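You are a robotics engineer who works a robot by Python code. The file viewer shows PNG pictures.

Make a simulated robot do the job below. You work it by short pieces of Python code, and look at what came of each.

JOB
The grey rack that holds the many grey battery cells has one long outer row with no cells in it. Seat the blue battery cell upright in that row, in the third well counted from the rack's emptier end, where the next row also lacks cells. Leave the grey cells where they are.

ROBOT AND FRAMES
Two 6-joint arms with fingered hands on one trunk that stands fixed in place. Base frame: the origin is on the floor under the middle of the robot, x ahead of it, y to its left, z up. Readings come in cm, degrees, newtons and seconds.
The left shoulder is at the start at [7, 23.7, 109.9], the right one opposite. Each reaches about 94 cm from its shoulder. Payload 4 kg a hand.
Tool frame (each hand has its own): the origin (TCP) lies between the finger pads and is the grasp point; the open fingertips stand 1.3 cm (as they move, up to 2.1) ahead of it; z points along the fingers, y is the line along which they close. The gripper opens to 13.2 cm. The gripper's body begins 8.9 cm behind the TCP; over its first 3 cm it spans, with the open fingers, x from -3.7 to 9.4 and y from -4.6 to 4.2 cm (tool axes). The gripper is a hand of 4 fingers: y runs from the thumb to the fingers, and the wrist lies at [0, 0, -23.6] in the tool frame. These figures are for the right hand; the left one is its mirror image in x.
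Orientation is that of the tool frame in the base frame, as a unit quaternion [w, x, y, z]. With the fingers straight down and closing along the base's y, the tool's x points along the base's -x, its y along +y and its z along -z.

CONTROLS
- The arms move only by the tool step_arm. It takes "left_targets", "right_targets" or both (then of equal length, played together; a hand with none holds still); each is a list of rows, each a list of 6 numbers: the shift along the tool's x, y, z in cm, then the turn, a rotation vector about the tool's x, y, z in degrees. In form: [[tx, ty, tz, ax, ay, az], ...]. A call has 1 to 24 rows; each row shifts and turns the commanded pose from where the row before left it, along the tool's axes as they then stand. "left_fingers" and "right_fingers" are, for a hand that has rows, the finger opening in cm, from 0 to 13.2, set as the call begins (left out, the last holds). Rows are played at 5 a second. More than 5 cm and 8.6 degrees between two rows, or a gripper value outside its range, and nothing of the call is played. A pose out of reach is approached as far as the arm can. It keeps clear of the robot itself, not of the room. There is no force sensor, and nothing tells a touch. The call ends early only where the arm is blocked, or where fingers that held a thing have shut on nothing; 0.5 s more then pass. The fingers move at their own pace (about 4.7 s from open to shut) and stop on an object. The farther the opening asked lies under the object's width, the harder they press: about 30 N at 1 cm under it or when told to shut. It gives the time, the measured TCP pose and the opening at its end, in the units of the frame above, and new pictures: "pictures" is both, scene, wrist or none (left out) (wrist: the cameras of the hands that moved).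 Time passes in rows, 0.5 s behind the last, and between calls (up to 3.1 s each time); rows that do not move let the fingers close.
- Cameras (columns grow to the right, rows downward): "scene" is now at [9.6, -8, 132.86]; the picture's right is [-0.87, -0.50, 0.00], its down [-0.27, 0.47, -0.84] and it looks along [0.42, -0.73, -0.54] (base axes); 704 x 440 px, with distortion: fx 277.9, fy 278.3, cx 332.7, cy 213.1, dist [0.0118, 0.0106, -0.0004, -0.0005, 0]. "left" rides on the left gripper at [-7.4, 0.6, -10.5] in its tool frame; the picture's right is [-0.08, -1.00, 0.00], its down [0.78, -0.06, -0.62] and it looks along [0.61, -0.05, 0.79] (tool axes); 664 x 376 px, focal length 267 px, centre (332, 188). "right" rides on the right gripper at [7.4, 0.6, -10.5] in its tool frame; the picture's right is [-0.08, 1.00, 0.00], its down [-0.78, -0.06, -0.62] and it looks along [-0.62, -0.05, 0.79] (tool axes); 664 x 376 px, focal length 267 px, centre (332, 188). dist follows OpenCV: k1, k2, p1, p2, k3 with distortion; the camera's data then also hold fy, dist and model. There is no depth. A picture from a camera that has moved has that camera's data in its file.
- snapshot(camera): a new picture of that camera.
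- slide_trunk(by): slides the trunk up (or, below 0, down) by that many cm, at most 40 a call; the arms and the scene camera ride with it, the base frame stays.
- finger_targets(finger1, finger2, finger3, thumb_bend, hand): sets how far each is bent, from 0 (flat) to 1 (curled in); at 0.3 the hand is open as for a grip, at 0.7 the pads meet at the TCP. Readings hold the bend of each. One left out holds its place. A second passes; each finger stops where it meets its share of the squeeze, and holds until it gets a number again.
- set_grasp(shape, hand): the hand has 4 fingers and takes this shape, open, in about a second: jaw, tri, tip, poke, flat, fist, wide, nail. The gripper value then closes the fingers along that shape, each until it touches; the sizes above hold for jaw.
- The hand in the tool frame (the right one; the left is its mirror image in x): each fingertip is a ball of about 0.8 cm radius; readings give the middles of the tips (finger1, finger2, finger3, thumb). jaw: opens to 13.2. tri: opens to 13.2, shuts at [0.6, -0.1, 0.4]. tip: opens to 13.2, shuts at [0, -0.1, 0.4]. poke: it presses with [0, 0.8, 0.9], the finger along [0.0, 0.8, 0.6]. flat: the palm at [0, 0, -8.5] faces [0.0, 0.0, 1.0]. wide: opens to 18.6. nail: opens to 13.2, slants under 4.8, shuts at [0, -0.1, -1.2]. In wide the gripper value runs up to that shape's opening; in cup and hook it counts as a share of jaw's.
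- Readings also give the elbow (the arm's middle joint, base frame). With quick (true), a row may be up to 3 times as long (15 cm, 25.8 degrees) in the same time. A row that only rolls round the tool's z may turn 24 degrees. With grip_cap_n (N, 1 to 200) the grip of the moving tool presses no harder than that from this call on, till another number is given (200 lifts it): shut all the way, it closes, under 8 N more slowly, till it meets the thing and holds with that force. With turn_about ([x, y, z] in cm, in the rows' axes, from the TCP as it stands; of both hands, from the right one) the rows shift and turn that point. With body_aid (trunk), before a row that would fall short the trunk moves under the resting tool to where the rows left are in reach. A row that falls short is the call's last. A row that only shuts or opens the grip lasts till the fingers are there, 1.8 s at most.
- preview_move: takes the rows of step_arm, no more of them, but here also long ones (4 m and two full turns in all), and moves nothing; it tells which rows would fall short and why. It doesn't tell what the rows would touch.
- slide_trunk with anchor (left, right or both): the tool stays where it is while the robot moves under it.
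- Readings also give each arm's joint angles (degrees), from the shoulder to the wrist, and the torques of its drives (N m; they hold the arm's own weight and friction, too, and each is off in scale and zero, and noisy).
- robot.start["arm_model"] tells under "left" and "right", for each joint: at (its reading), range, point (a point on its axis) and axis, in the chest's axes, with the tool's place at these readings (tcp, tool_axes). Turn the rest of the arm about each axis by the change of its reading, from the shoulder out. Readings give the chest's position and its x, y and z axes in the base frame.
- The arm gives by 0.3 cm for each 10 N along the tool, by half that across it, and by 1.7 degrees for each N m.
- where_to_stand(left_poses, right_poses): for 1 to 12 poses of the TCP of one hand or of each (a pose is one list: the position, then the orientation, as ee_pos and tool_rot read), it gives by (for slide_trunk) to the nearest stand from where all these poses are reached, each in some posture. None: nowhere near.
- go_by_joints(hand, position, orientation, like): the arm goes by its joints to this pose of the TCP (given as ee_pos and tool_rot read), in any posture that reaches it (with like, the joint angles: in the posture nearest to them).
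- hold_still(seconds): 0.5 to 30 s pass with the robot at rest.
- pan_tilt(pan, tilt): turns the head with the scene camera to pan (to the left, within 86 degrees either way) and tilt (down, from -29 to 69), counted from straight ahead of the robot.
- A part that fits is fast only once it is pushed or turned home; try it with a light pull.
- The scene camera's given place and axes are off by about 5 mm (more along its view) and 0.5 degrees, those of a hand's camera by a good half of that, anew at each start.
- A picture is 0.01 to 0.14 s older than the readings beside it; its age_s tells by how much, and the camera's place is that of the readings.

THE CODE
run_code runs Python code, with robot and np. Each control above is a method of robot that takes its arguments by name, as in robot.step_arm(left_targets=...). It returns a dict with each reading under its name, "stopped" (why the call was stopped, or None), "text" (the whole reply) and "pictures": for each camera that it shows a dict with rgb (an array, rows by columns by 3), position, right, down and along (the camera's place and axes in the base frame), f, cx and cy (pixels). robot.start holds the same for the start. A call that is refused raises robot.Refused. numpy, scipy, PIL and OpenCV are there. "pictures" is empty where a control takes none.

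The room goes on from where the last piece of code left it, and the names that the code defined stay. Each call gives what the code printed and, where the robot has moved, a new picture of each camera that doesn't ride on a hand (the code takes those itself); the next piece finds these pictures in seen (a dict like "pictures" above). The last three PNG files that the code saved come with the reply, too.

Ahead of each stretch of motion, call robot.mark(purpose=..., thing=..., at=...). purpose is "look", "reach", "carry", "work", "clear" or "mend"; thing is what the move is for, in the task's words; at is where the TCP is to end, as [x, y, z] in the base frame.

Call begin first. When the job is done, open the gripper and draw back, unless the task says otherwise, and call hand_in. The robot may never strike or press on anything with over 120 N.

Request:
begin()

```text
The code runs in /workdir/runs/start0.
t: 0.0
left_ee_pos: [43.47, 36.98, 96.37]
left_tool_rot: [0.0, -0.001, 1.0, 0.001]
left_grip_width: 13.2
left_shape: jaw
left_bend: [0.3, 0.3, 0.3, 0.3]
left_fingertips: [[-2.28, 7.35, 0.48], [0.09, 7.4, 0.44], [2.31, 7.36, 0.54], [0.04, -7.65, 0.4]]
left_joint angles: [-10.1, 141.0, 0.0, 120.5, -47.3, 57.4, -67.7]
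left_joint torques: [12.32, 10.71, -0.13, -5.27, 0.1, -0.11, 0.13]
left_elbow: [15.09, 46.29, 136.71]
right_ee_pos: [37.24, -49.33, 105.86]
right_tool_rot: [0.0, 0.0, 1.0, 0.001]
right_grip_width: 13.21
right_shape: jaw
right_bend: [0.3, 0.3, 0.3, 0.3]
right_fingertips: [[2.3, 7.36, 0.44], [-0.03, 7.34, 0.57], [-2.31, 7.37, 0.53], [-0.05, -7.48, 0.43]]
right_joint angles: [28.2, 97.0, 0.0, 112.0, -72.5, 113.4, 113.9]
right_joint torques: [6.62, 16.07, 0.08, -1.34, 0.0, 0.07, 0.02]
right_elbow: [7.68, -59.3, 115.03]
trunk travel left (down, up): [-58.1, 35.9]
chest position: [0.03, 0.03, 109.8]
chest axes: [[1.0, 0.0002, -0.0002], [-0.0002, 1.0, 0.0], [0.0002, 0.0, 1.0]]
head pan, tilt: [-60.3, 32.8]
at 0 s; pictures: scene
```

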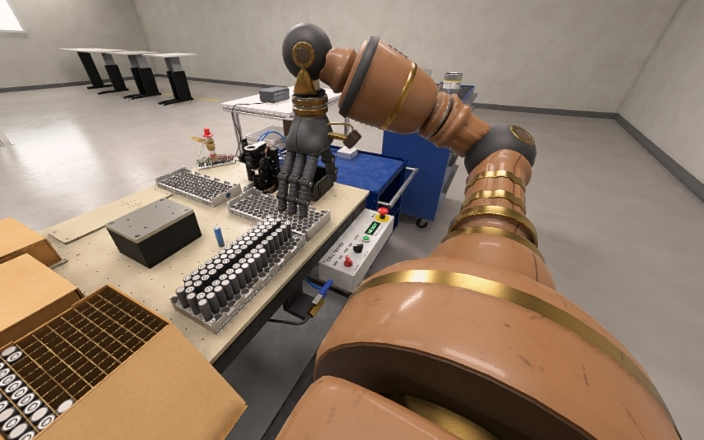

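```python
from PIL import Image
import cv2
print(robot.start.keys())
print(robot.start['arm_model'])
def sv(rgb,name,crop=None,s=1):
    im=Image.fromarray(rgb)
    if crop: im=im.crop(crop)
    im=im.resize((int(im.width*s),int(im.height*s)),Image.BICUBIC)
    im.save(name)
r=robot.snapshot(camera='scene'); S0=r['pictures']['scene']
print({k:v for k,v in S0.items() if k!='rgb'})
r=robot.snapshot(camera='right'); R0=r['pictures']['right']
print({k:v for k,v in R0.items() if k!='rgb'})
sv(S0['rgb'],'s0.png',(140,150,360,350),5)
sv(R0['rgb'],'r0.png',None,2)
r=robot.snapshot(camera='left'); L0=r['pictures']['left']
sv(L0['rgb'],'l0.png',None,2)
```

```text
dict_keys(['stopped', 'text', 't', 'left_ee_pos', 'left_tool_rot', 'left_grip_width', 'left_shape', 'left_bend', 'left_fingertips', 'left_joint angles', 'left_joint torques', 'left_elbow', 'right_ee_pos', 'right_tool_rot', 'right_grip_width', 'right_shape', 'right_bend', 'right_fingertips', 'right_joint angles', 'right_joint torques', 'right_elbow', 'trunk travel left (down, up)', 'chest position', 'chest axes', 'head pan, tilt', 'pictures', 'arm_model'])
{'left': {'at': [-10.06, 141.03, 0.0, 120.52, -47.33, 57.36, -67.71], 'range': [[-66.0, 170.0], [-23.0, 147.0], [0.0, 0.0], [2.0, 144.0], [-164.0, 164.0], [-115.0, 115.0], [-172.0, 172.0]], 'point': [[6.97, 16.38, 0.03], [6.97, 23.67, 0.03], [8.43, 30.44, 8.26], [14.91, 46.21, 26.92], [25.36, 44.42, 22.81], [43.46, 37.0, 10.29], [43.47, 37.0, 4.79]], 'axis': [[0.0, -1.0, 0.0], [0.9847, 0.0, -0.1744], [0.0, 0.0, 0.0], [-0.1097, 0.7775, -0.6193], [-0.7794, 0.3194, 0.539], [0.3792, 0.9253, 0.0], [-0.0003, 0.0001, 1.0]], 'slides': [False, False, False, False, False, False, False], 'tcp': [43.47, 37.0, -13.34], 'tool_axes': [[-1.0, -0.0001, -0.0003], [-0.0001, 1.0, -0.0001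], [0.0003, -0.0001, -1.0]]}, 'right': {'at': [28.19, 96.97, 0.0, 111.98, -72.54, 113.42, 113.87], 'range': [[-66.0, 170.0], [-23.0, 147.0], [0.0, 0.0], [2.0, 144.0], [-164.0, 164.0], [-115.0, 115.0], [-172.0, 172.0]], 'point': [[6.97, -16.37, 0.03], [6.97, -23.67, 0.03], [6.36, -34.34, 1.18], [7.67, -59.25, 5.34], [17.71, -58.06, 10.55], [37.19, -49.43, 19.8], [37.19, -49.44, 14.3]], 'axis': [[0.0, -1.0, 0.0], [-0.8813, 0.0, -0.4726], [0.0, 0.0, 0.0], [-0.4691, 0.1213, 0.8748], [0.8387, 0.3715, 0.3983], [-0.4047, 0.9144, -0.0008], [0.0011, -0.0004, -1.0]], 'slides': [False, False, False, False, False, False, False], 'tcp': [37.21, -49.44, -3.83], 'tool_axes': [[-1.0, -0.0001, -0.0011], [-0.0001, 1.0, -0.0004], [0.0011, -0.0004, -1.0]]}}
{'position': array([  9.6 ,  -8.  , 132.86]), 'right': array([-8.687e-01, -4.953e-01,  2.000e-04]), 'down': array([-0.2685,  0.4706, -0.8405]), 'along': array([ 0.4162, -0.7303, -0.5418]), 'f': 277.9, 'cx': 332.7, 'cy': 213.1, 'fy': 278.3, 'dist': array([ 0.0118,  0.0106, -0.0004, -0.0005,  0.    ]), 'model': 'radial', 'age_s': 0.047}
{'position': array([ 30.06, -48.85, 116.38]), 'right': array([7.69e-02, 9.97e-01, 3.00e-04]), 'down': array([ 0.7849, -0.0608,  0.6166]), 'along': array([ 0.6148, -0.0472, -0.7872]), 'f': 267.0, 'cx': 332.0, 'cy': 188.0, 'age_s': 0.022}
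at 0 s; pictures: s0.png, r0.png, l0.png
```

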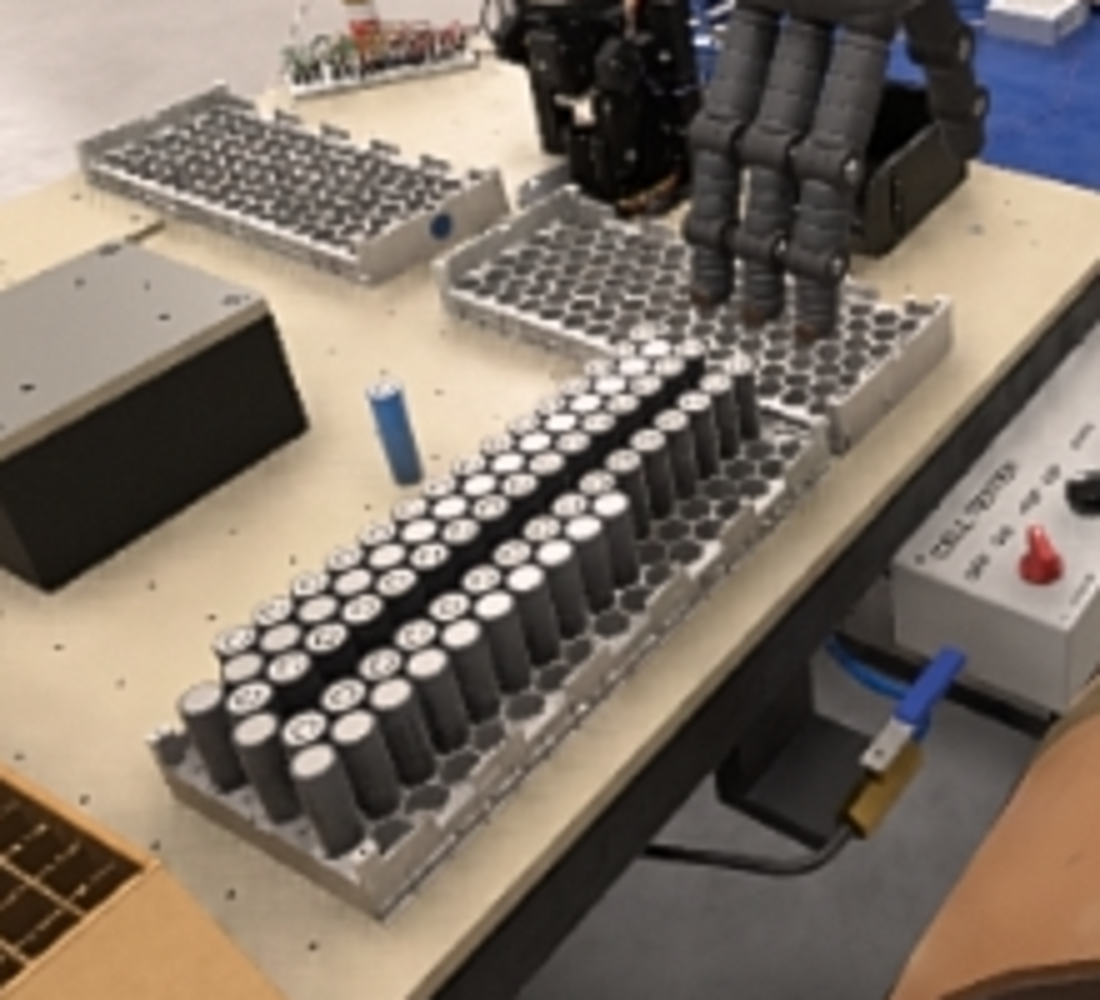

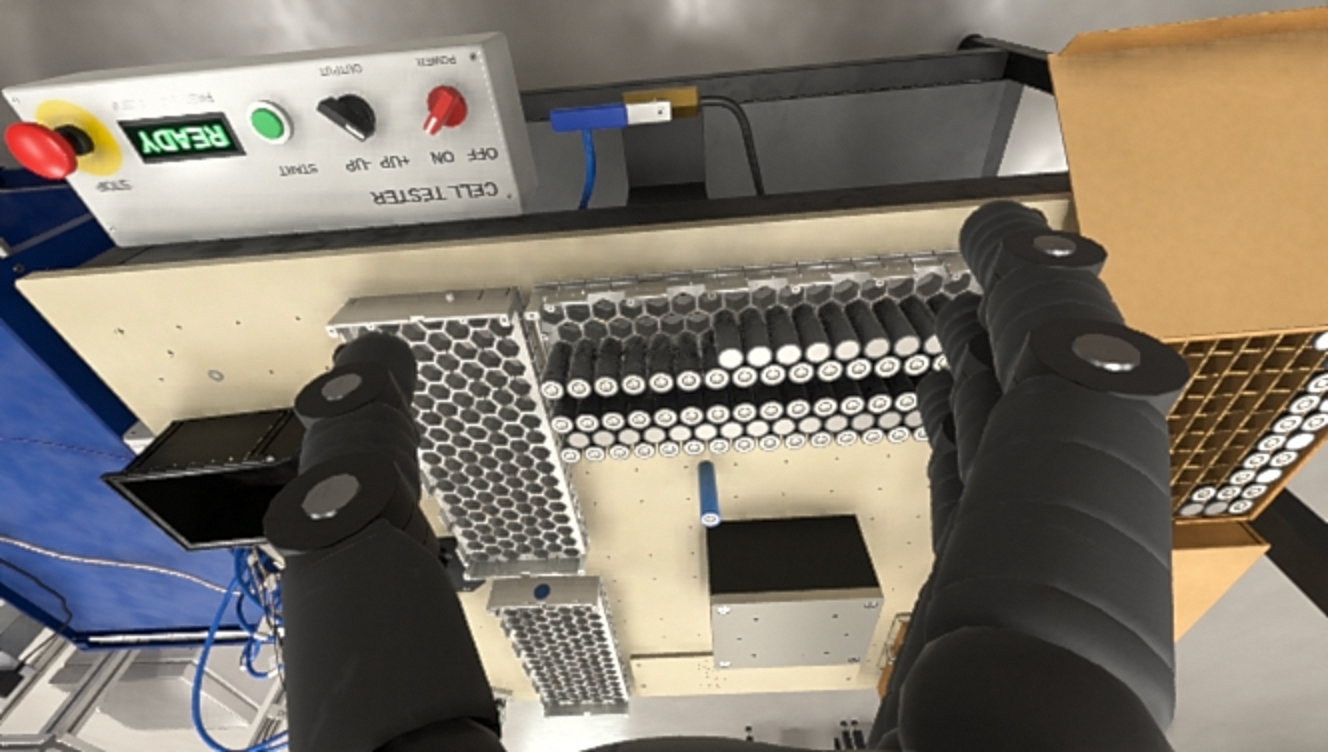

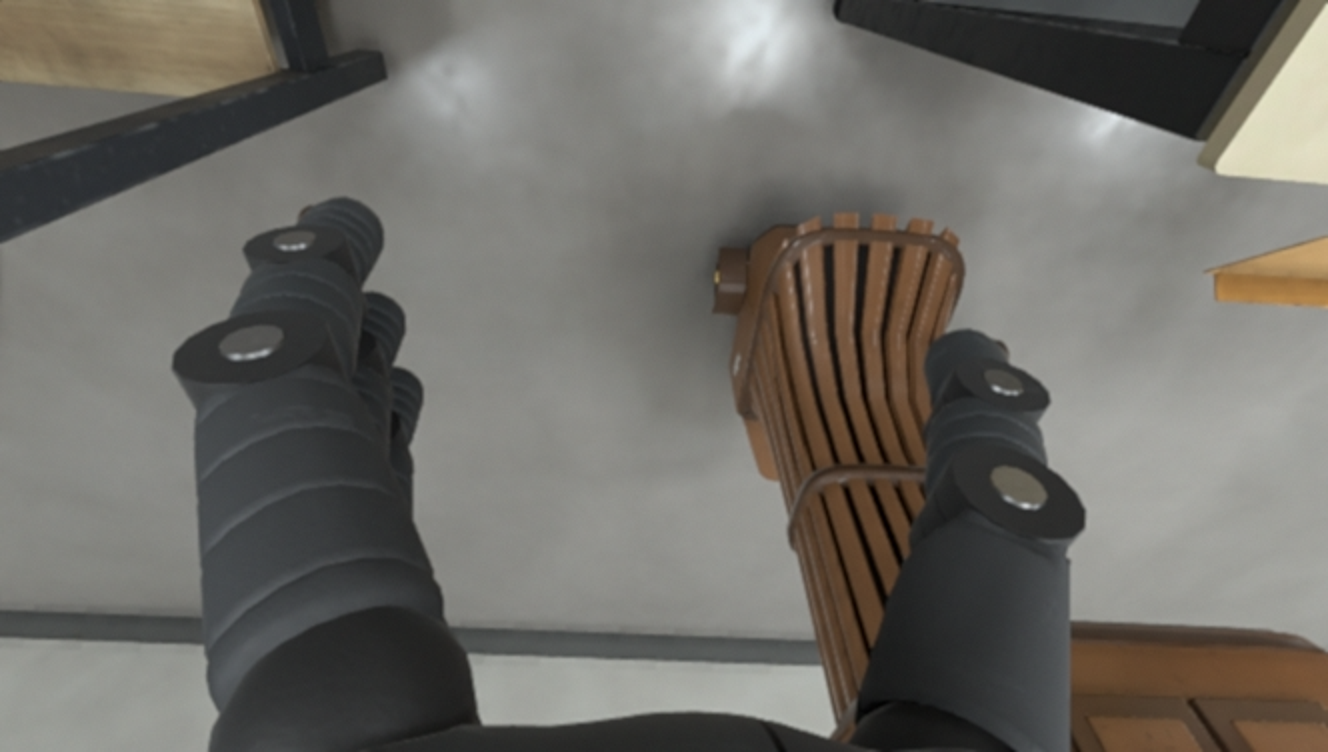

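```python
def avg(cam,n=8):
    ps=[robot.snapshot(camera=cam)['pictures'][cam] for i in range(n)]
    p=dict(ps[0]); p['rgb']=np.clip(np.mean([q['rgb'].astype(float) for q in ps],0)+.5,0,255).astype(np.uint8)
    for k in ['position','right','down','along']: p[k]=np.mean([q[k] for q in ps],0)
    return p
from PIL import ImageDraw
def zoom(P,name,crop,s,pts=None,grid=10):
    im=Image.fromarray(P['rgb']).crop(crop)
    im=im.resize((int(im.width*s),int(im.height*s)),Image.LANCZOS)
    d=ImageDraw.Draw(im)
    for u in range((crop[0]//grid+1)*grid,crop[2],grid):
        x=(u+.5-crop[0])*s; d.line([(x,0),(x,8)],fill=(255,0,0)); d.text((x+2,8),str(u),fill=(255,0,0))
    for v in range((crop[1]//grid+1)*grid,crop[3],grid):
        y=(v+.5-crop[1])*s; d.line([(0,y),(8,y)],fill=(255,0,0)); d.text((10,y-5),str(v),fill=(255,0,0))
    if pts is not None:
        for (u,v) in pts:
            x=(u+.5-crop[0])*s;y=(v+.5-crop[1])*s
            d.line([(x-4,y),(x+4,y)],fill=(0,255,0)); d.line([(x,y-4),(x,y+4)],fill=(0,255,0))
    im.save(name)
S0=avg('scene'); R0=avg('right')
zoom(R0,'a.png',(255,115,385,275),7)
zoom(R0,'b.png',(360,110,500,240),7)
zoom(S0,'c.png',(200,200,320,290),10)
print(robot.snapshot(camera='right')['text'])
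```

```text
taken
at 0 s; pictures: a.png, b.png, c.png
```

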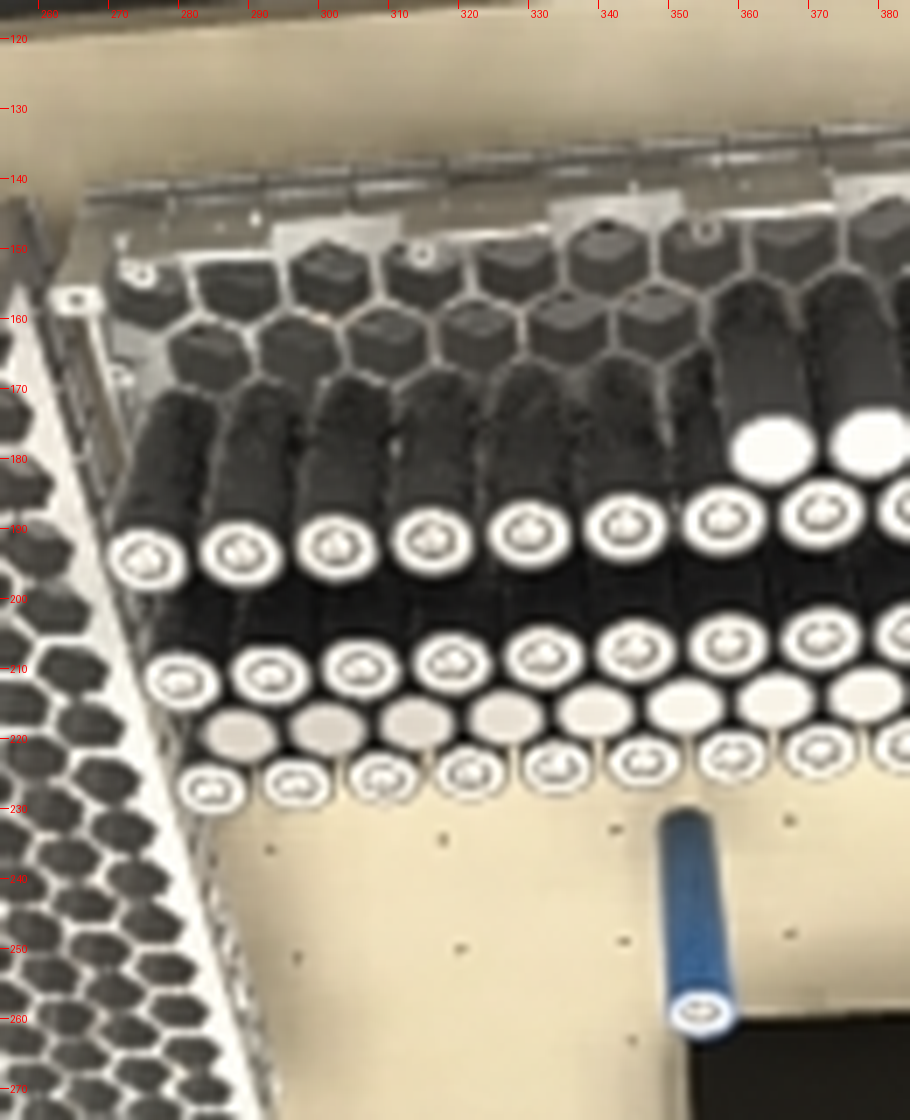

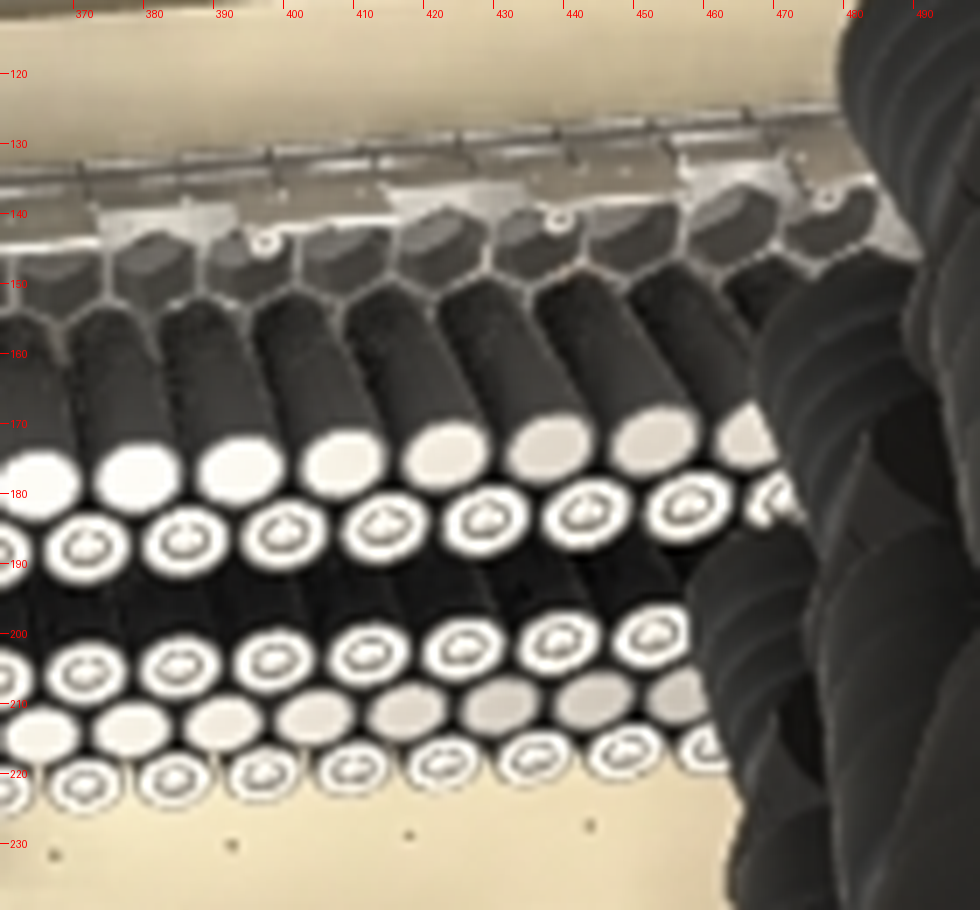

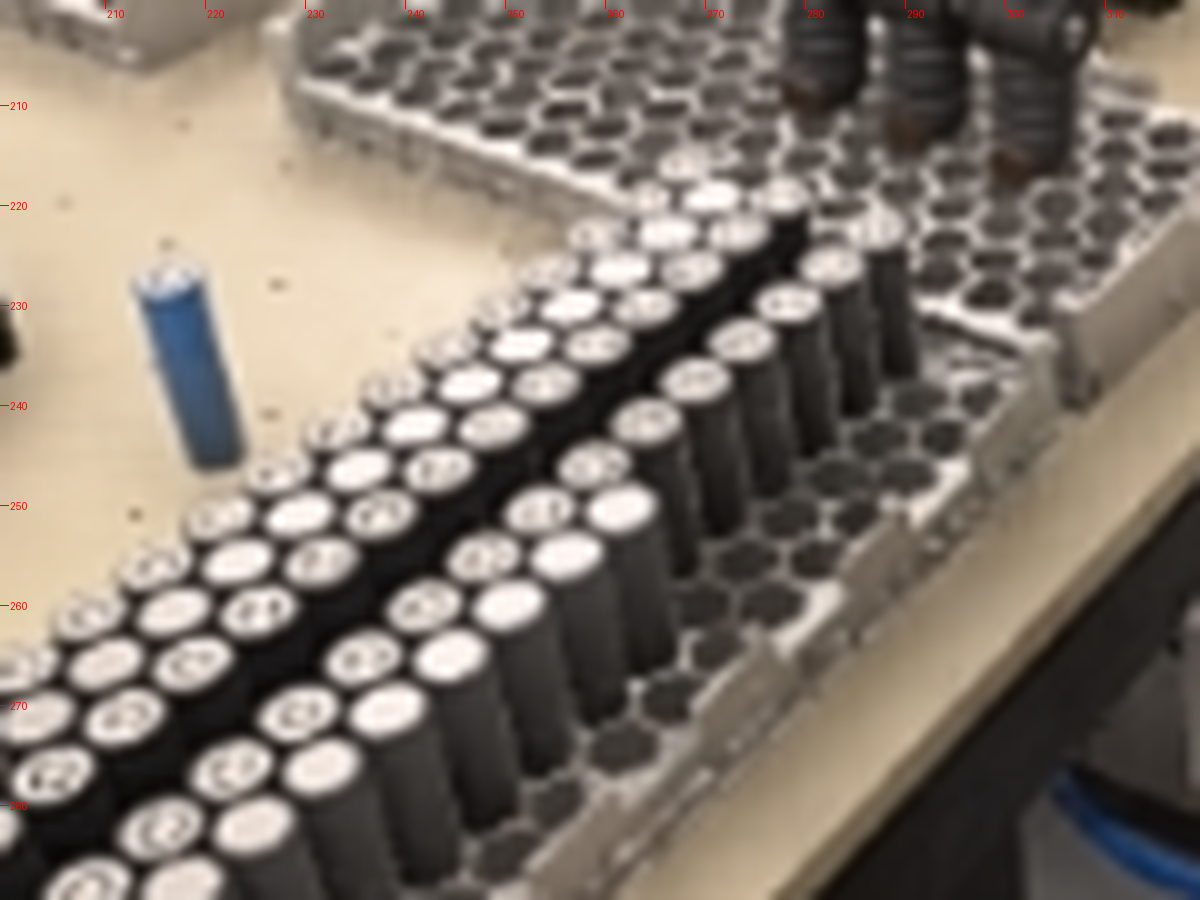

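```python
def ray(P,uv):
    u,v=uv
    if 'dist' in P:
        K=np.array([[P['f'],0,P['cx']],[0,P['fy'],P['cy']],[0,0,1]])
        x,y=cv2.undistortPoints(np.array([[[u,v]]],float),K,P['dist'])[0,0]
    else:
        x=(u-P['cx'])/P['f']; y=(v-P['cy'])/P['f']
    d=P['along']+x*P['right']+y*P['down']
    return P['position'],d/np.linalg.norm(d)
def proj(P,X):
    X=np.atleast_2d(X)-P['position']
    c=np.stack([X@P['right'],X@P['down'],X@P['along']],1)
    if 'dist' in P:
        K=np.array([[P['f'],0,P['cx']],[0,P['fy'],P['cy']],[0,0,1]])
        return cv2.projectPoints(c,np.zeros(3),np.zeros(3),K,P['dist'])[0][:,0]
    return np.stack([P['cx']+P['f']*c[:,0]/c[:,2],P['cy']+P['f']*c[:,1]/c[:,2]],1)
def tri(*rs):
    A=np.zeros((3,3));b=np.zeros(3)
    for o,d in rs:
        M=np.eye(3)-np.outer(d,d);A+=M;b+=M@o
    X=np.linalg.solve(A,b)
    return X,[np.linalg.norm(np.cross(X-o,d)) for o,d in rs]
def onz(P,uv,z):
    o,d=ray(P,uv);return o+d*(z-o[2])/d[2]
np.set_printoptions(precision=2,suppress=True)
fa=lambda x,y:(x/7+255-.5,y/7+115-.5)
fb=lambda x,y:(x/7+360-.5,y/7+110-.5)
fc=lambda x,y:(x/10+200-.5,y/10+200-.5)
r3R=[fa(*p) for p in [(147,560),(241,554),(336,547),(432,541),(528,534),(625,527),(723,520),(821,513)]]+[fb(*p) for p in [(185,541),(285,534),(385,527),(486,519),(587,513),(689,506)]]
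r3S=[fc(*p) for p in [(877,229),(831,265),(788,302),(742,341),(696,380),(646,421),(594,465),(540,510),(484,556),(424,606),(363,658),(298,713),(231,771),(160,831)]]
for a,b in zip(r3R,r3S): print(*tri(ray(R0,a),ray(S0,b)))
print('blue top',*tri(ray(R0,fa(702,1013)),ray(S0,fc(170,278))))
print('blue bot',*tri(ray(R0,fa(685,826)),ray(S0,fc(217,455))))
print('holes',*tri(ray(R0,fa(790,820)),ray(S0,fc(135,514))))
print('holes',*tri(ray(R0,fa(790,934)),ray(S0,fc(135,514))))
print('well3',*tri(ray(R0,fa(330,277)),ray(S0,fc(904,475))))
print('well6',*tri(ray(R0,fa(608,255)),ray(S0,fc(772,603))))
for a,b in zip([(210,357),(299,351),(388,344),(478,335),(568,328),(659,322)],[(918,399),(877,436),(836,476),(790,518),(746,560),(700,604)]):
    print('row2',*tri(ray(R0,fa(*a)),ray(S0,fc(*b))))
```

```text
[ 53.44 -58.64  87.27] [np.float64(0.0784173051310092), np.float64(0.07841730513099172)]
[ 53.63 -56.77  87.07] [np.float64(0.10635240954663007), np.float64(0.10635240954663841)]
[ 53.62 -54.84  87.02] [np.float64(0.0945956431378438), np.float64(0.09459564313784688)]
[ 53.67 -52.89  86.93] [np.float64(0.08010467463484527), np.float64(0.08010467463483384)]
[ 53.62 -50.94  86.93] [np.float64(0.07102896261745781), np.float64(0.07102896261746233)]
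[ 53.64 -48.97  86.89] [np.float64(0.07791413751384756), np.float64(0.07791413751385508)]
[ 53.66 -47.    86.82] [np.float64(0.07144944552807635), np.float64(0.07144944552808281)]
[ 53.67 -45.02  86.77] [np.float64(0.07070568441408207), np.float64(0.07070568441409174)]
[ 53.65 -43.04  86.76] [np.float64(0.07330842380520733), np.float64(0.07330842380517752)]
[ 53.68 -41.03  86.69] [np.float64(0.07176497168700129), np.float64(0.07176497168700109)]
[ 53.68 -39.04  86.65] [np.float64(0.05792526035468516), np.float64(0.05792526035466929)]
[ 53.68 -37.03  86.58] [np.float64(0.057435338875385315), np.float64(0.05743533887536812)]
[ 53.69 -35.02  86.52] [np.float64(0.02563693645568478), np.float64(0.025636936455685454)]
[ 53.69 -33.01  86.48] [np.float64(0.014210787215970145), np.float64(0.014210787216002626)]
blue top [ 70.44 -47.8   86.23] [np.float64(0.09083121475971014), np.float64(0.09083121475967669)]
blue bot [ 70.57 -47.84  79.64] [np.float64(0.11454946284554893), np.float64(0.11454946284555105)]
holes [ 70.59 -44.82  79.59] [np.float64(0.10380214354743132), np.float64(0.103802143547404)]
holes [ 71.68 -44.97  80.76] [np.float64(1.495740334554649), np.float64(1.4957403345546867)]
well3 [ 50.12 -54.86  82.26] [np.float64(0.08903408375981316), np.float64(0.08903408375980466)]
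well6 [ 50.09 -48.98  82.12] [np.float64(0.06662937706319574), np.float64(0.06662937706320181)]
row2 [ 51.81 -57.74  82.37] [np.float64(0.057195385598477796), np.float64(0.0571953855984725)]
row2 [ 51.81 -55.79  82.35] [np.float64(0.0559812180830066), np.float64(0.05598121808300265)]
row2 [ 51.8  -53.86  82.29] [np.float64(0.035657456717669254), np.float64(0.035657456717669664)]
row2 [ 51.84 -51.9   82.16] [np.float64(0.06957580651265095), np.float64(0.06957580651264005)]
row2 [ 51.8  -49.95  82.16] [np.float64(0.053014700015300315), np.float64(0.05301470001530237)]
row2 [ 51.77 -47.99  82.15] [np.float64(0.024562639221797668), np.float64(0.024562639221783117)]
at 0 s; pictures: none, as the robot has not moved
```

```python
from scipy.spatial.transform import Rotation as Rot, Slerp
from scipy.optimize import least_squares
def q2R(q): return Rot.from_quat([q[1],q[2],q[3],q[0]]).as_matrix()
def R2q(R):
    q=Rot.from_matrix(R).as_quat(); return [q[3],q[0],q[1],q[2]]
Rdown=np.diag([-1.,1,-1])
def Rtool(yaw,lean=0): return Rot.from_euler('z',yaw,degrees=True).as_matrix()@Rdown@Rot.from_euler('y',-lean,degrees=True).as_matrix()
AM=robot.start['arm_model']['right']; chest=np.array(robot.start['chest position'])
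def fk(q):
    p=np.array(AM['tcp']);R=np.array(AM['tool_axes']).T
    for i in range(6,-1,-1):
        ax=np.array(AM['axis'][i])
        if np.linalg.norm(ax)<.5: continue
        Q=Rot.from_rotvec(ax/np.linalg.norm(ax)*np.radians(q[i]-AM['at'][i])).as_matrix()
        c=np.array(AM['point'][i]);p=c+Q@(p-c);R=Q@R
    return p+chest,R
def ik(p,R,q0=None):
    q0=np.array(AM['at'] if q0 is None else q0)
    def f(q):
        a,b=fk(q);return np.r_[a-p,Rot.from_matrix(b.T@R).as_rotvec()*30,q[2]]
    s=least_squares(f,q0);return s.x,s.cost
for yaw in [0,20]:
  for lean in [0,15]:
    print(yaw,lean,Rtool(yaw,lean)[:,2])
    for p in [[70.5,-47.8,95],[70.5,-47.8,85.7],[50.1,-54.9,95],[50.1,-54.9,86]]:
        print(p,*ik(np.array(p),Rtool(yaw,lean)))
for uv in [(353,261),(428,257.5)]: print('box base',onz(R0,uv,79.7))
print('box top',tri(ray(R0,(355.5,297)),ray(S0,(140+268/5,150+300/5))))
print(robot.where_to_stand(right_poses=[p+R2q(Rtool(20)) for p in [[70.5,-47.8,95],[70.5,-47.8,85.7],[50.1,-54.9,95],[50.1,-54.9,86]]])['text'])
zoom(S0,'c.png',(260,90,370,230),7)
zoom(S0,'d.png',(160,250,260,340),10)
```

```text
0 0 [ 0.  0. -1.]
[70.5, -47.8, 95] [-63.32 158.3   -0.    35.97  -9.74  79.22  72.27] 1.3587018864456445e-22
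[70.5, -47.8, 85.7] [  68.68   22.16   -0.     39.83 -171.63  109.77   72.07] 3.7420371810611546e-17
[50.1, -54.9, 95] [  43.59   53.25   -0.     89.9  -126.83  133.54   89.89] 4.451404778608937e-26
[50.1, -54.9, 86] [  29.63   55.51    0.     91.72 -123.67  120.6    91.65] 9.566516155283364e-22
0 15 [ 0.26  0.   -0.97]
[70.5, -47.8, 95] [  63.98   26.7    -0.     63.66 -161.09  114.58   77.34] 4.320317811267548e-28
[70.5, -47.8, 85.7] [  53.72   27.2     0.     65.43 -158.2   106.29   78.58] 7.28183340185781e-24
[50.1, -54.9, 95] [  22.64   77.63    0.    101.64 -100.6    99.98  101.55] 9.84783311821977e-20
[50.1, -54.9, 86] [ -1.55  90.02   0.   102.93 -93.78  74.   103.46] 0.004556091282321442
20 0 [ 0.  0. -1.]
[70.5, -47.8, 95] [  79.08   21.72   -0.     35.96 -175.54  115.73   50.58] 3.7542217043015583e-28
[70.5, -47.8, 85.7] [  68.69   22.16    0.     39.82 -171.63  109.76   52.07] 5.454376266733418e-22
[50.1, -54.9, 95] [  43.6    53.24   -0.     89.9  -126.84  133.54   69.89] 1.7066988762816397e-21
[50.1, -54.9, 86] [  29.63   55.5     0.     91.72 -123.68  120.61   71.65] 9.841370191334014e-22
20 15 [ 0.24  0.09 -0.97]
[70.5, -47.8, 95] [  65.89   27.97   -0.     59.24 -156.19  114.52   57.68] 7.380921603410405e-19
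[70.5, -47.8, 85.7] [  55.61   28.48   -0.     61.13 -153.14  106.36   58.23] 1.524889075793858e-22
[50.1, -54.9, 95] [ 23.91  76.79   0.    97.86 -96.65 100.76  79.43] 2.848501524436858e-25
[50.1, -54.9, 86] [ -3.9   92.64  -0.    99.33 -85.13  71.01  78.75] 8.09108540551513e-26
box base [ 79.6  -47.98  79.7 ]
box base [ 79.63 -31.55  79.7 ]
box top (array([ 79.33, -48.06,  88.82]), [np.float64(0.3864433510389852), np.float64(0.3864433510389803)])
by: None
at 0 s; pictures: scene, c.png, d.png
```

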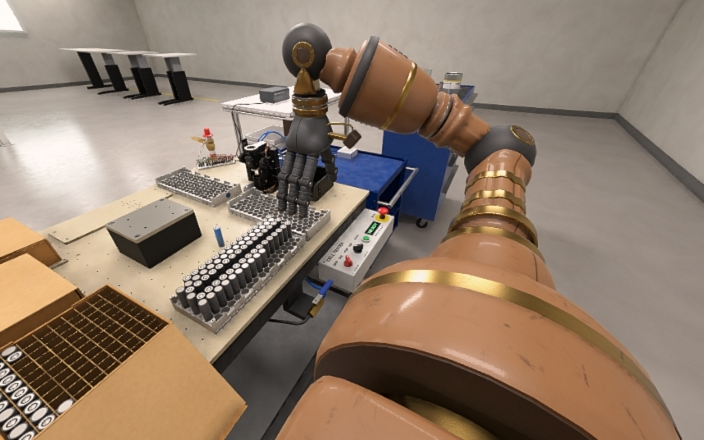

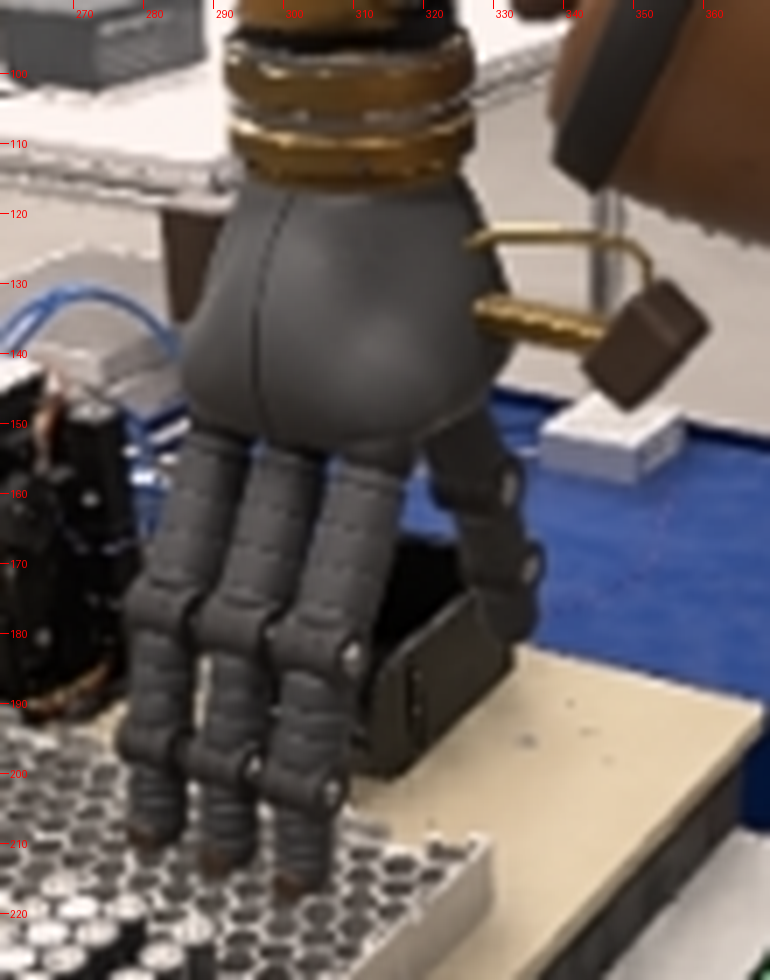

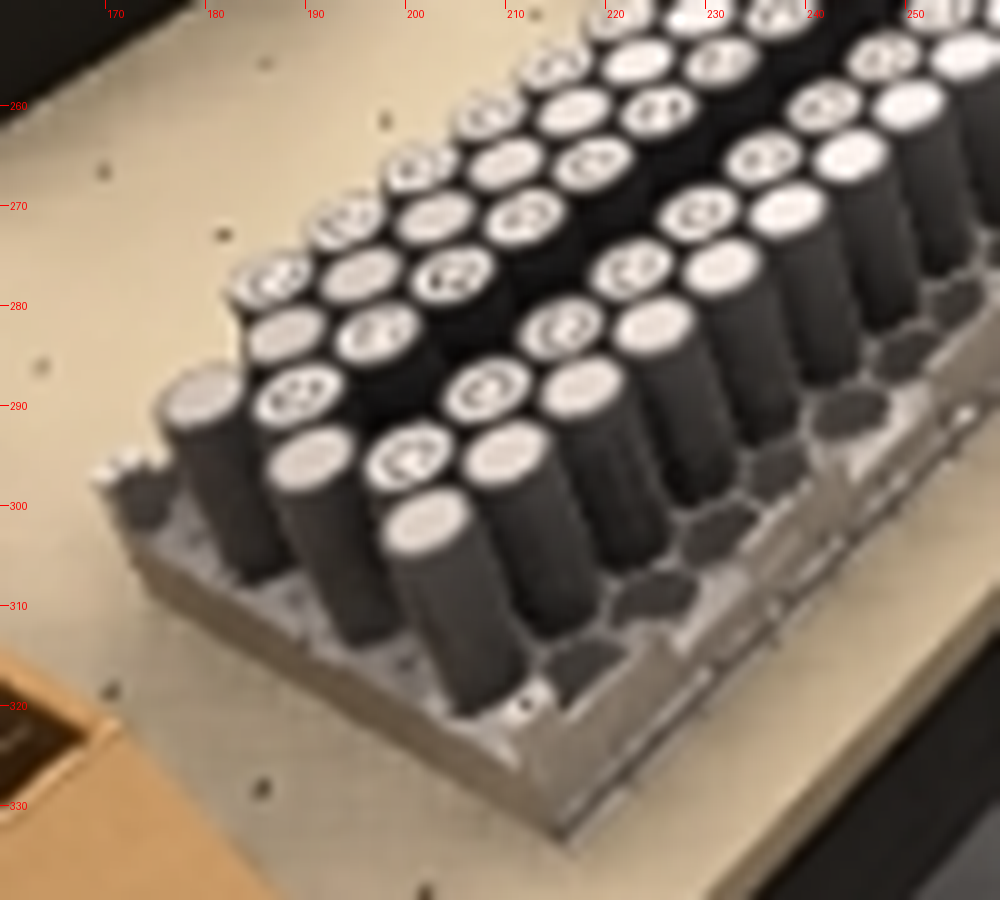

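```python
lim=np.array(AM['range'])
pts=[[50.1,-54.9,94],[50.1,-54.9,86],[50.1,-54.9,94],[60,-51,94.5],[70.5,-47.8,93.5],[70.5,-47.8,85.7]]
for tr in [0,4,8,12,16]:
  for yaw in [0,10,20]:
    for lean in [0,5,10,13,15,20,25]:
        q=None;m=[];c=0;q2=[];q4=[]
        for p in pts:
            q,cc=ik(np.array(p)-[0,0,tr],Rtool(yaw,lean),q);c=max(c,cc)
            mm=np.minimum(q-lim[:,0],lim[:,1]-q);mm[2]=99;m.append(mm.min());q2.append(q[1]);q4.append(q[3])
        if c<1e-6 and min(m)>-2: print(tr,yaw,lean,np.array(m),round(max(q2),1),round(min(q4),1))
```

```text
8 0 10 [15.81 23.62 15.81 -1.8   1.63  2.54] 70.1 56.0
8 0 13 [26.6  31.88 26.6   1.46  4.18  4.89] 78.0 60.4
8 10 10 [16.24 24.02 16.24 -1.57  3.41  4.32] 70.4 54.7
8 10 13 [27.27 32.46 27.27  1.83  6.58  7.3 ] 78.4 58.7
8 20 10 [15.67 23.53 15.67 -1.66  4.8   5.74] 70.0 52.7
8 20 13 [25.86 31.57 25.86  1.71  7.81  9.23] 77.2 56.3
12 0 10 [20.44 26.04 20.44  2.88  2.28  2.5 ] 68.8 53.2
12 0 13 [30.22 32.99 30.22  6.23  4.72  4.77] 75.7 57.6
12 0 15 [40.31 38.19 40.31  8.67  6.3   6.22] 83.4 60.3
12 10 5 [ 8.69 16.31  8.69 -1.84 -1.21 -0.78] 61.1 43.3
12 10 10 [20.86 26.39 20.86  3.1   4.06  4.28] 69.1 51.7
12 10 13 [30.86 33.5  30.86  6.58  7.13  7.18] 76.0 55.9
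12 10 15 [41.36 38.83 41.36  9.12  9.13  9.07] 84.1 58.4
12 20 5 [ 8.52 16.15  8.52 -1.9  -0.56 -0.16] 61.0 42.1
12 20 10 [20.31 25.95 20.31  2.98  5.47  5.69] 68.8 49.7
12 20 13 [29.67 32.79 29.67  6.42  9.04  9.12] 75.1 53.4
12 20 15 [38.47 37.86 38.47  8.93 11.4  11.38] 81.5 55.7
16 0 5 [12.64 19.46 12.64  2.72 -1.63 -1.88] 59.0 39.0
16 0 10 [23.62 28.28 23.62  7.58  2.54  2.2 ] 65.9 48.9
16 0 13 [31.88 34.23 31.88 10.94  4.89  4.42] 71.2 53.7
16 0 15 [38.67 38.5  38.67 13.37  6.39  5.82] 75.8 56.5
16 10 5 [12.8  19.56 12.8   2.79 -0.81 -1.09] 59.2 37.9
16 10 10 [24.02 28.55 24.02  7.77  4.32  3.97] 66.2 47.3
16 10 13 [32.46 34.64 32.46 11.24  7.3   6.83] 71.6 51.8
16 10 15 [39.43 39.01 39.43 13.76  9.24  8.69] 76.3 54.4
16 20 5 [12.64 19.4  12.64  2.71 -0.18 -0.5 ] 59.1 36.5
16 20 10 [23.53 28.14 23.53  7.61  5.74  5.37] 65.9 45.1
16 20 13 [31.57 34.02 31.57 11.03  9.23  8.77] 71.0 49.1
16 20 15 [38.   38.21 38.   13.51 11.53 11.  ] 75.2 51.5
at 0 s; pictures: none, as the robot has not moved
```

```python
RG=Rtool(14,15)
TR=14
q=np.array([40,50,0,80,-130,100,70.])
for p in [[58,-48.6,100],[62,-48.4,97],[66,-48.2,94],[70,-47.9,90.5],[70.5,-47.8,85.7],[70.5,-47.8,94.5],[60,-51,95],[50.1,-54.9,95],[50.1,-54.9,86]]:
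    q,c=ik(np.array(p)-[0,0,TR],RG,q);print(p,q,c<1e-6)
qW,_=ik(np.array([58,-48.6,100-TR]),RG,[40,50,0,80,-130,100,70.])
robot.mark(purpose='reach',thing='blue battery cell',at=[70.5,-47.8,85.7])
r=robot.slide_trunk(by=TR);print(r['text'])
st1=r
S1=avg('scene');R1=avg('right')
r=robot.set_grasp(shape='tip',hand='right');print(r['text'])
```

```text
[58, -48.6, 100] [  32.6    46.46   -0.     94.15 -128.64  110.63   81.04] True
[62, -48.4, 97] [  36.78   38.85   -0.     85.14 -138.49  108.57   74.45] True
[66, -48.2, 94] [  41.36   32.86   -0.     74.45 -146.47  104.     68.73] True
[70, -47.9, 90.5] [  46.68   27.85   -0.     61.04 -153.04   96.69   63.7 ] True
[70.5, -47.8, 85.7] [  45.39   26.37   -0.     55.55 -154.1    90.17   61.89] True
[70.5, -47.8, 94.5] [  50.42   27.87    0.     61.51 -153.82  100.76   64.02] True
[60, -51, 95] [  31.54   44.13    0.     85.84 -132.98  104.13   74.38] True
[50.1, -54.9, 95] [ -1.57  81.35  -0.    99.78 -97.63  74.97  85.51] True
[50.1, -54.9, 86] [  -1.02   66.35   -0.     95.38 -111.24   76.34   80.67] True
t: 2.2
left_ee_pos: [43.44, 36.88, 110.4]
left_tool_rot: [0.0, -0.001, 1.0, 0.001]
left_grip_width: 13.2
left_shape: jaw
left_bend: [0.3, 0.3, 0.3, 0.3]
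left_fingertips: [[-2.28, 7.35, 0.48], [0.09, 7.4, 0.44], [2.31, 7.36, 0.54], [0.04, -7.65, 0.4]]
left_joint angles: [-10.1, 141.0, 0.0, 120.6, -47.3, 57.3, -67.7]
left_joint torques: [12.52, 11.49, 0.27, -5.96, 0.08, 0.0, 0.09]
left_elbow: [14.83, 46.11, 150.66]
right_ee_pos: [37.34, -49.46, 119.8]
right_tool_rot: [0.0, 0.0, 1.0, 0.001]
right_grip_width: 13.21
right_shape: jaw
right_bend: [0.3, 0.3, 0.3, 0.3]
right_fingertips: [[2.3, 7.36, 0.44], [-0.03, 7.34, 0.57], [-2.31, 7.37, 0.53], [-0.05, -7.48, 0.43]]
right_joint angles: [27.8, 97.4, 0.0, 112.0, -72.3, 112.9, 113.8]
right_joint torques: [5.9, 16.67, -0.34, -1.87, 0.13, -0.01, 0.0]
right_elbow: [7.66, -59.35, 129.26]
trunk travel left (down, up): [-72.1, 21.9]
chest position: [0.04, 0.01, 123.91]
chest axes: [[1.0, 0.0001, -0.0005], [-0.0001, 1.0, 0.0], [0.0005, 0.0, 1.0]]
head pan, tilt: [-60.3, 32.8]
t: 3.1
left_ee_pos: [43.39, 36.98, 110.52]
left_tool_rot: [0.0, -0.001, 1.0, 0.001]
left_grip_width: 13.2
left_shape: jaw
left_bend: [0.3, 0.3, 0.3, 0.3]
left_fingertips: [[-2.28, 7.35, 0.48], [0.09, 7.4, 0.44], [2.31, 7.36, 0.54], [0.04, -7.65, 0.4]]
left_joint angles: [-10.0, 141.0, 0.0, 120.5, -47.3, 57.4, -67.7]
left_joint torques: [11.97, 10.78, -0.12, -5.32, 0.04, -0.1, 0.13]
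left_elbow: [14.83, 46.11, 150.66]
right_ee_pos: [37.26, -49.48, 119.99]
right_tool_rot: [0.0, 0.0, 1.0, 0.001]
right_grip_width: 13.22
right_shape: tip
right_bend: [0.01, 0.3, 0.01, 0.27]
right_fingertips: [[2.31, 10.16, -1.13], [-0.03, 7.34, 0.57], [-2.31, 10.18, -1.13], [-0.04, -7.61, 0.39]]
right_joint angles: [28.2, 96.9, 0.0, 111.9, -72.6, 113.5, 113.8]
right_joint torques: [5.91, 16.47, 0.11, -1.79, -0.03, 0.02, -0.01]
right_elbow: [7.79, -59.07, 129.06]
trunk travel left (down, up): [-72.1, 21.9]
chest position: [0.02, -0.01, 123.91]
chest axes: [[1.0, 0.0001, -0.0003], [-0.0001, 1.0, 0.0002], [0.0003, -0.0002, 1.0]]
head pan, tilt: [-60.3, 32.8]
at 3 s; pictures: scene
```

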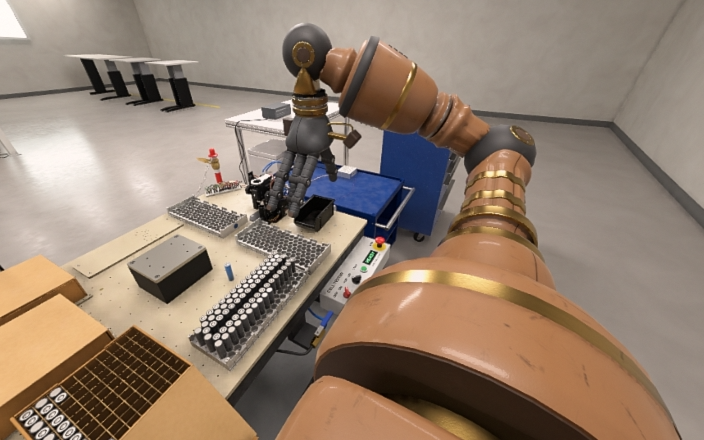

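```python
last=r
RG=Rtool(14,13)
def cur(r): return np.array(r['right_ee_pos']),q2R(r['right_tool_rot'])
def rows_from(p0,R0_,poses):
    rows=[]
    for p,R in poses:
        rows.append(list(R0_.T@(np.array(p)-p0))+list(np.degrees(Rot.from_matrix(R0_.T@R).as_rotvec())))
        p0,R0_=np.array(p),R
    return [[float(x) for x in r] for r in rows]
def line(p0,Ra,p1,Rb,n,ease=True):
    s=np.arange(1,n+1)/n
    if ease: s=0.5*s+0.5*(3*s*s-2*s**3)
    sl=Slerp([0,1],Rot.from_matrix([Ra,Rb]))
    return [(p0+(np.array(p1)-p0)*t,sl(min(t,1)).as_matrix()) for t in s]
p0,Ra=cur(last)
rows=rows_from(p0,Ra,line(p0,Ra,[69.6,-48,90.5],RG,18))
print(robot.preview_move(right_targets=rows)['text'])
q=np.array([40,50,0,80,-130,100,70.])
for p in [[58,-48.6,100],[60,-48.5,98.5],[62,-48.4,97],[66,-48.2,94],[70,-47.9,90.5],[70.5,-47.8,85.7],[70.5,-47.8,94.5],[60,-51,95],[50.1,-54.9,95],[50.1,-54.9,86]]:
    q,c=ik(np.array(p)-[0,0,TR],RG,q);print(p,q,c<1e-6)
zoom(R1,'a.png',(265,80,465,230),6)
zoom(S1,'b.png',(240,240,320,310),12)
```

```text
right hand would fall short: row 15, 16, 17, 18 (row 15: joint 2 at its end (1 is at the shoulder); short by 2.2 cm and 1.0 degrees; another posture of the arm reaches the last pose; with body_aid the robot looks for a place from which the rows are in reach)
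right fingertips at the last pose, as now bent (base frame): [[64.7, -38.7, 91.2], [67.9, -40.8, 90.0], [69.1, -37.6, 92.2], [71.5, -55.4, 90.2]]
[58, -48.6, 100] [  34.34   44.7     0.     92.75 -131.09  113.51   79.82] True
[60, -48.5, 98.5] [  36.32   40.9     0.     88.35 -136.19  112.47   76.47] True
[62, -48.4, 97] [  38.35   37.53    0.     83.57 -140.79  110.78   73.34] True
[66, -48.2, 94] [  42.91   31.83    0.     72.62 -148.65  105.7    67.81] True
[70, -47.9, 90.5] [  48.38   27.03    0.     58.75 -155.12   97.89   63.  ] True
[70.5, -47.8, 85.7] [  47.19   25.63   -0.     53.08 -156.13   91.25   61.33] True
[70.5, -47.8, 94.5] [  52.1    27.02    0.     59.17 -155.96  101.88   63.24] True
[60, -51, 95] [  33.26   42.66    0.     84.39 -135.36  106.67   73.31] True
[50.1, -54.9, 95] [   4.57   74.86    0.     98.77 -103.06   83.87   84.53] True
[50.1, -54.9, 86] [   1.92   63.73    0.     94.46 -113.81   81.1    79.91] True
at 3 s; pictures: scene, a.png, b.png
```

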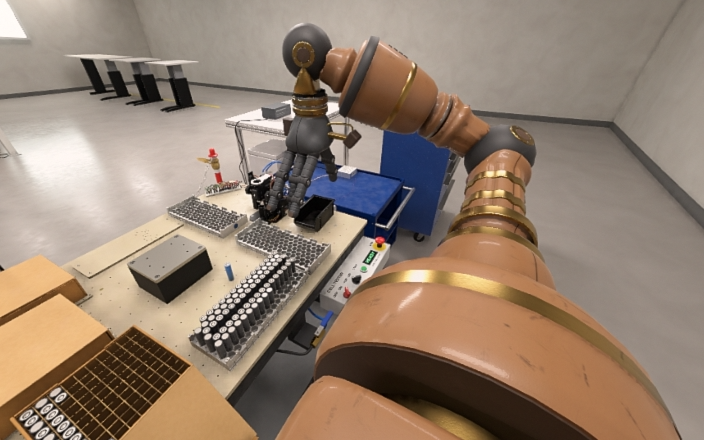

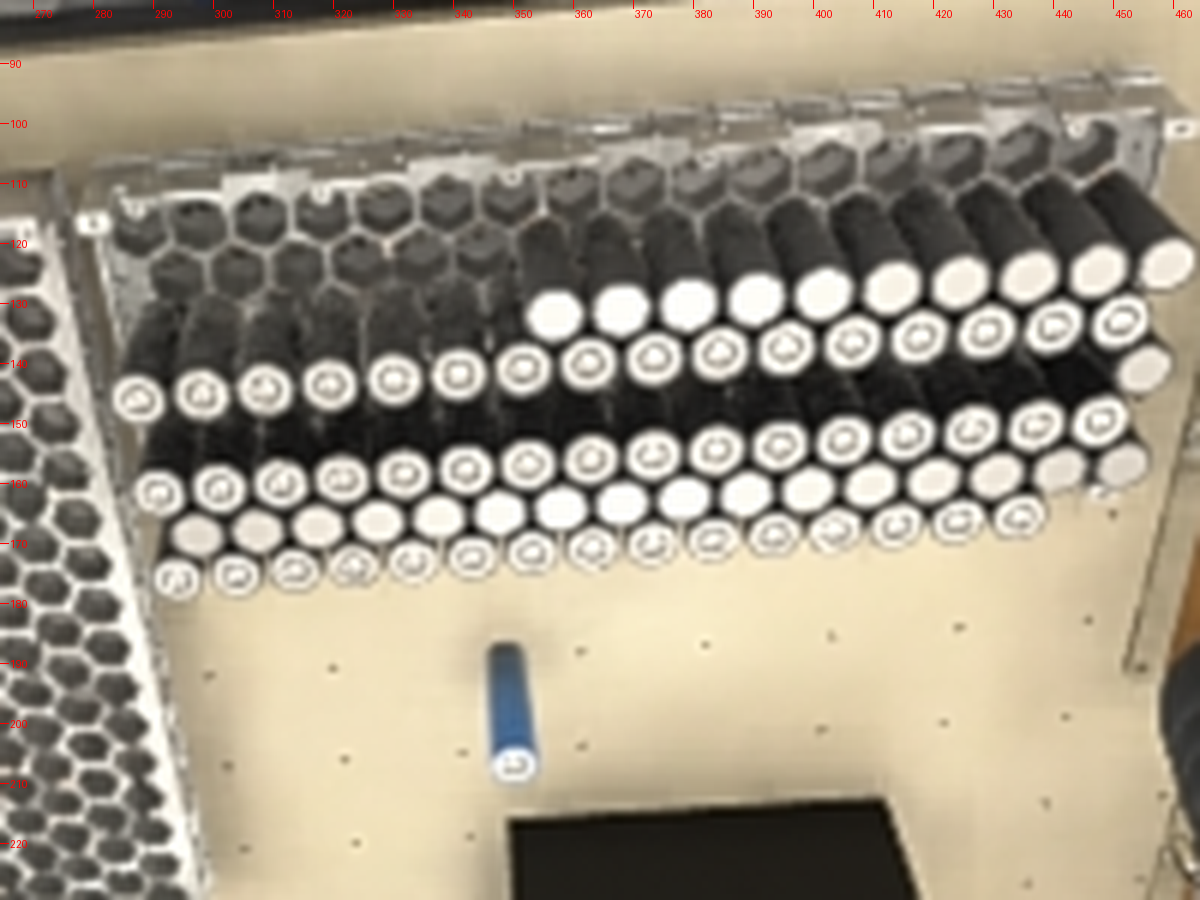

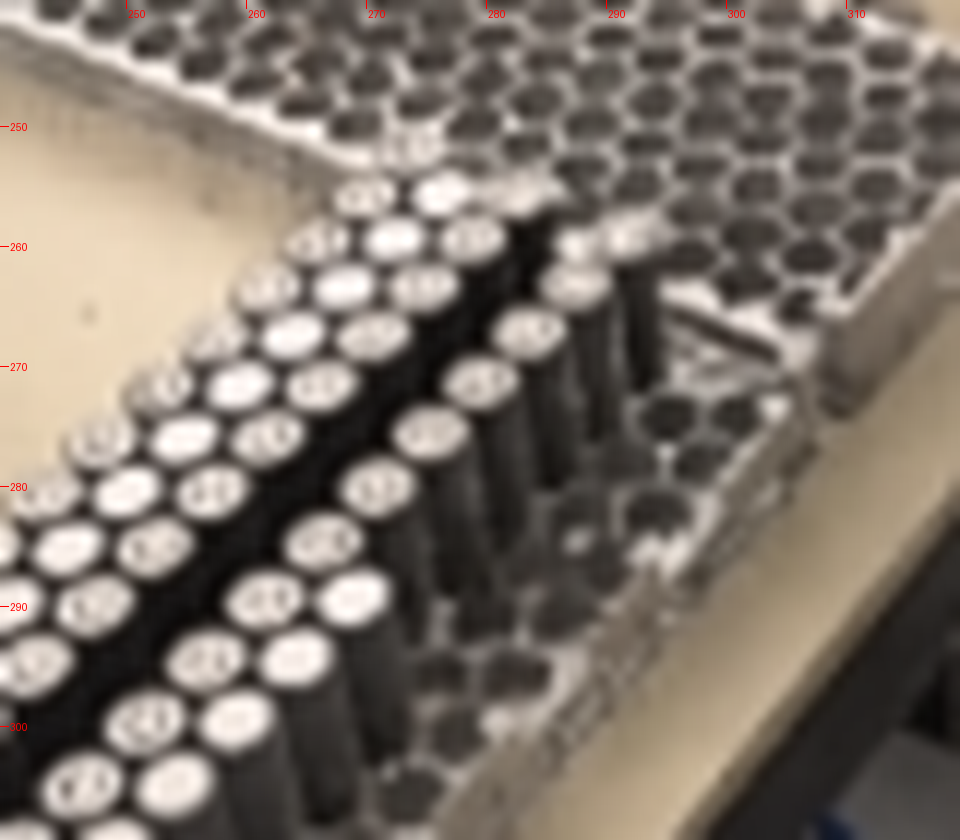

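```python
W=np.array([62,-48.5,98.])
qW,_=ik(W-[0,0,TR],RG,[40,50,0,80,-130,100,70.]);print(qW)
qa=np.array(last['right_joint angles'])
path=np.array([fk(qa+(qW-qa)*t)[0]+[0,0,TR] for t in np.linspace(0,1,8)]);print(path)
assert path[:,2].min()>95
r=robot.go_by_joints(hand='right',position=[float(x) for x in W],orientation=[float(x) for x in R2q(RG)],like=[float(x) for x in qW])
def show(r):
    print('\n'.join(l for l in r['text'].split('\n') if not l.startswith('left') and not l.startswith('head') and not l.startswith('trunk')))
show(r);last=r;st2=r
R2=avg('right');S2=avg('scene')
sv(R2['rgb'],'a.png',None,2)
```

```text
[  39.41   37.72    0.     83.61 -140.66  111.87   73.39]
[[ 37.25 -49.45 119.96]
 [ 41.35 -51.48 117.83]
 [ 45.32 -53.03 115.29]
 [ 49.12 -53.92 112.32]
 [ 52.73 -54.03 108.97]
 [ 56.12 -53.21 105.36]
 [ 59.23 -51.38 101.64]
 [ 62.   -48.5   98.  ]]
t: 6.6
right_ee_pos: [61.94, -48.35, 97.89]
right_tool_rot: [0.113, -0.12, 0.986, 0.014]
right_grip_width: 13.21
right_shape: tip
right_bend: [0.02, 0.3, 0.02, 0.3]
right_fingertips: [[2.3, 10.13, -1.05], [-0.03, 7.34, 0.57], [-2.27, 10.15, -0.99], [-0.04, -7.61, 0.39]]
right_joint angles: [39.3, 37.8, 0.0, 83.8, -140.3, 111.7, 73.6]
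right_joint torques: [15.75, 11.28, 0.28, 5.88, 0.27, -0.2, 0.06]
right_elbow: [27.37, -45.5, 103.65]
chest position: [0.02, 0.01, 123.9]
chest axes: [[1.0, 0.0001, -0.0003], [-0.0001, 1.0, 0.0], [0.0003, 0.0, 1.0]]
at 7 s; pictures: scene, a.png
```

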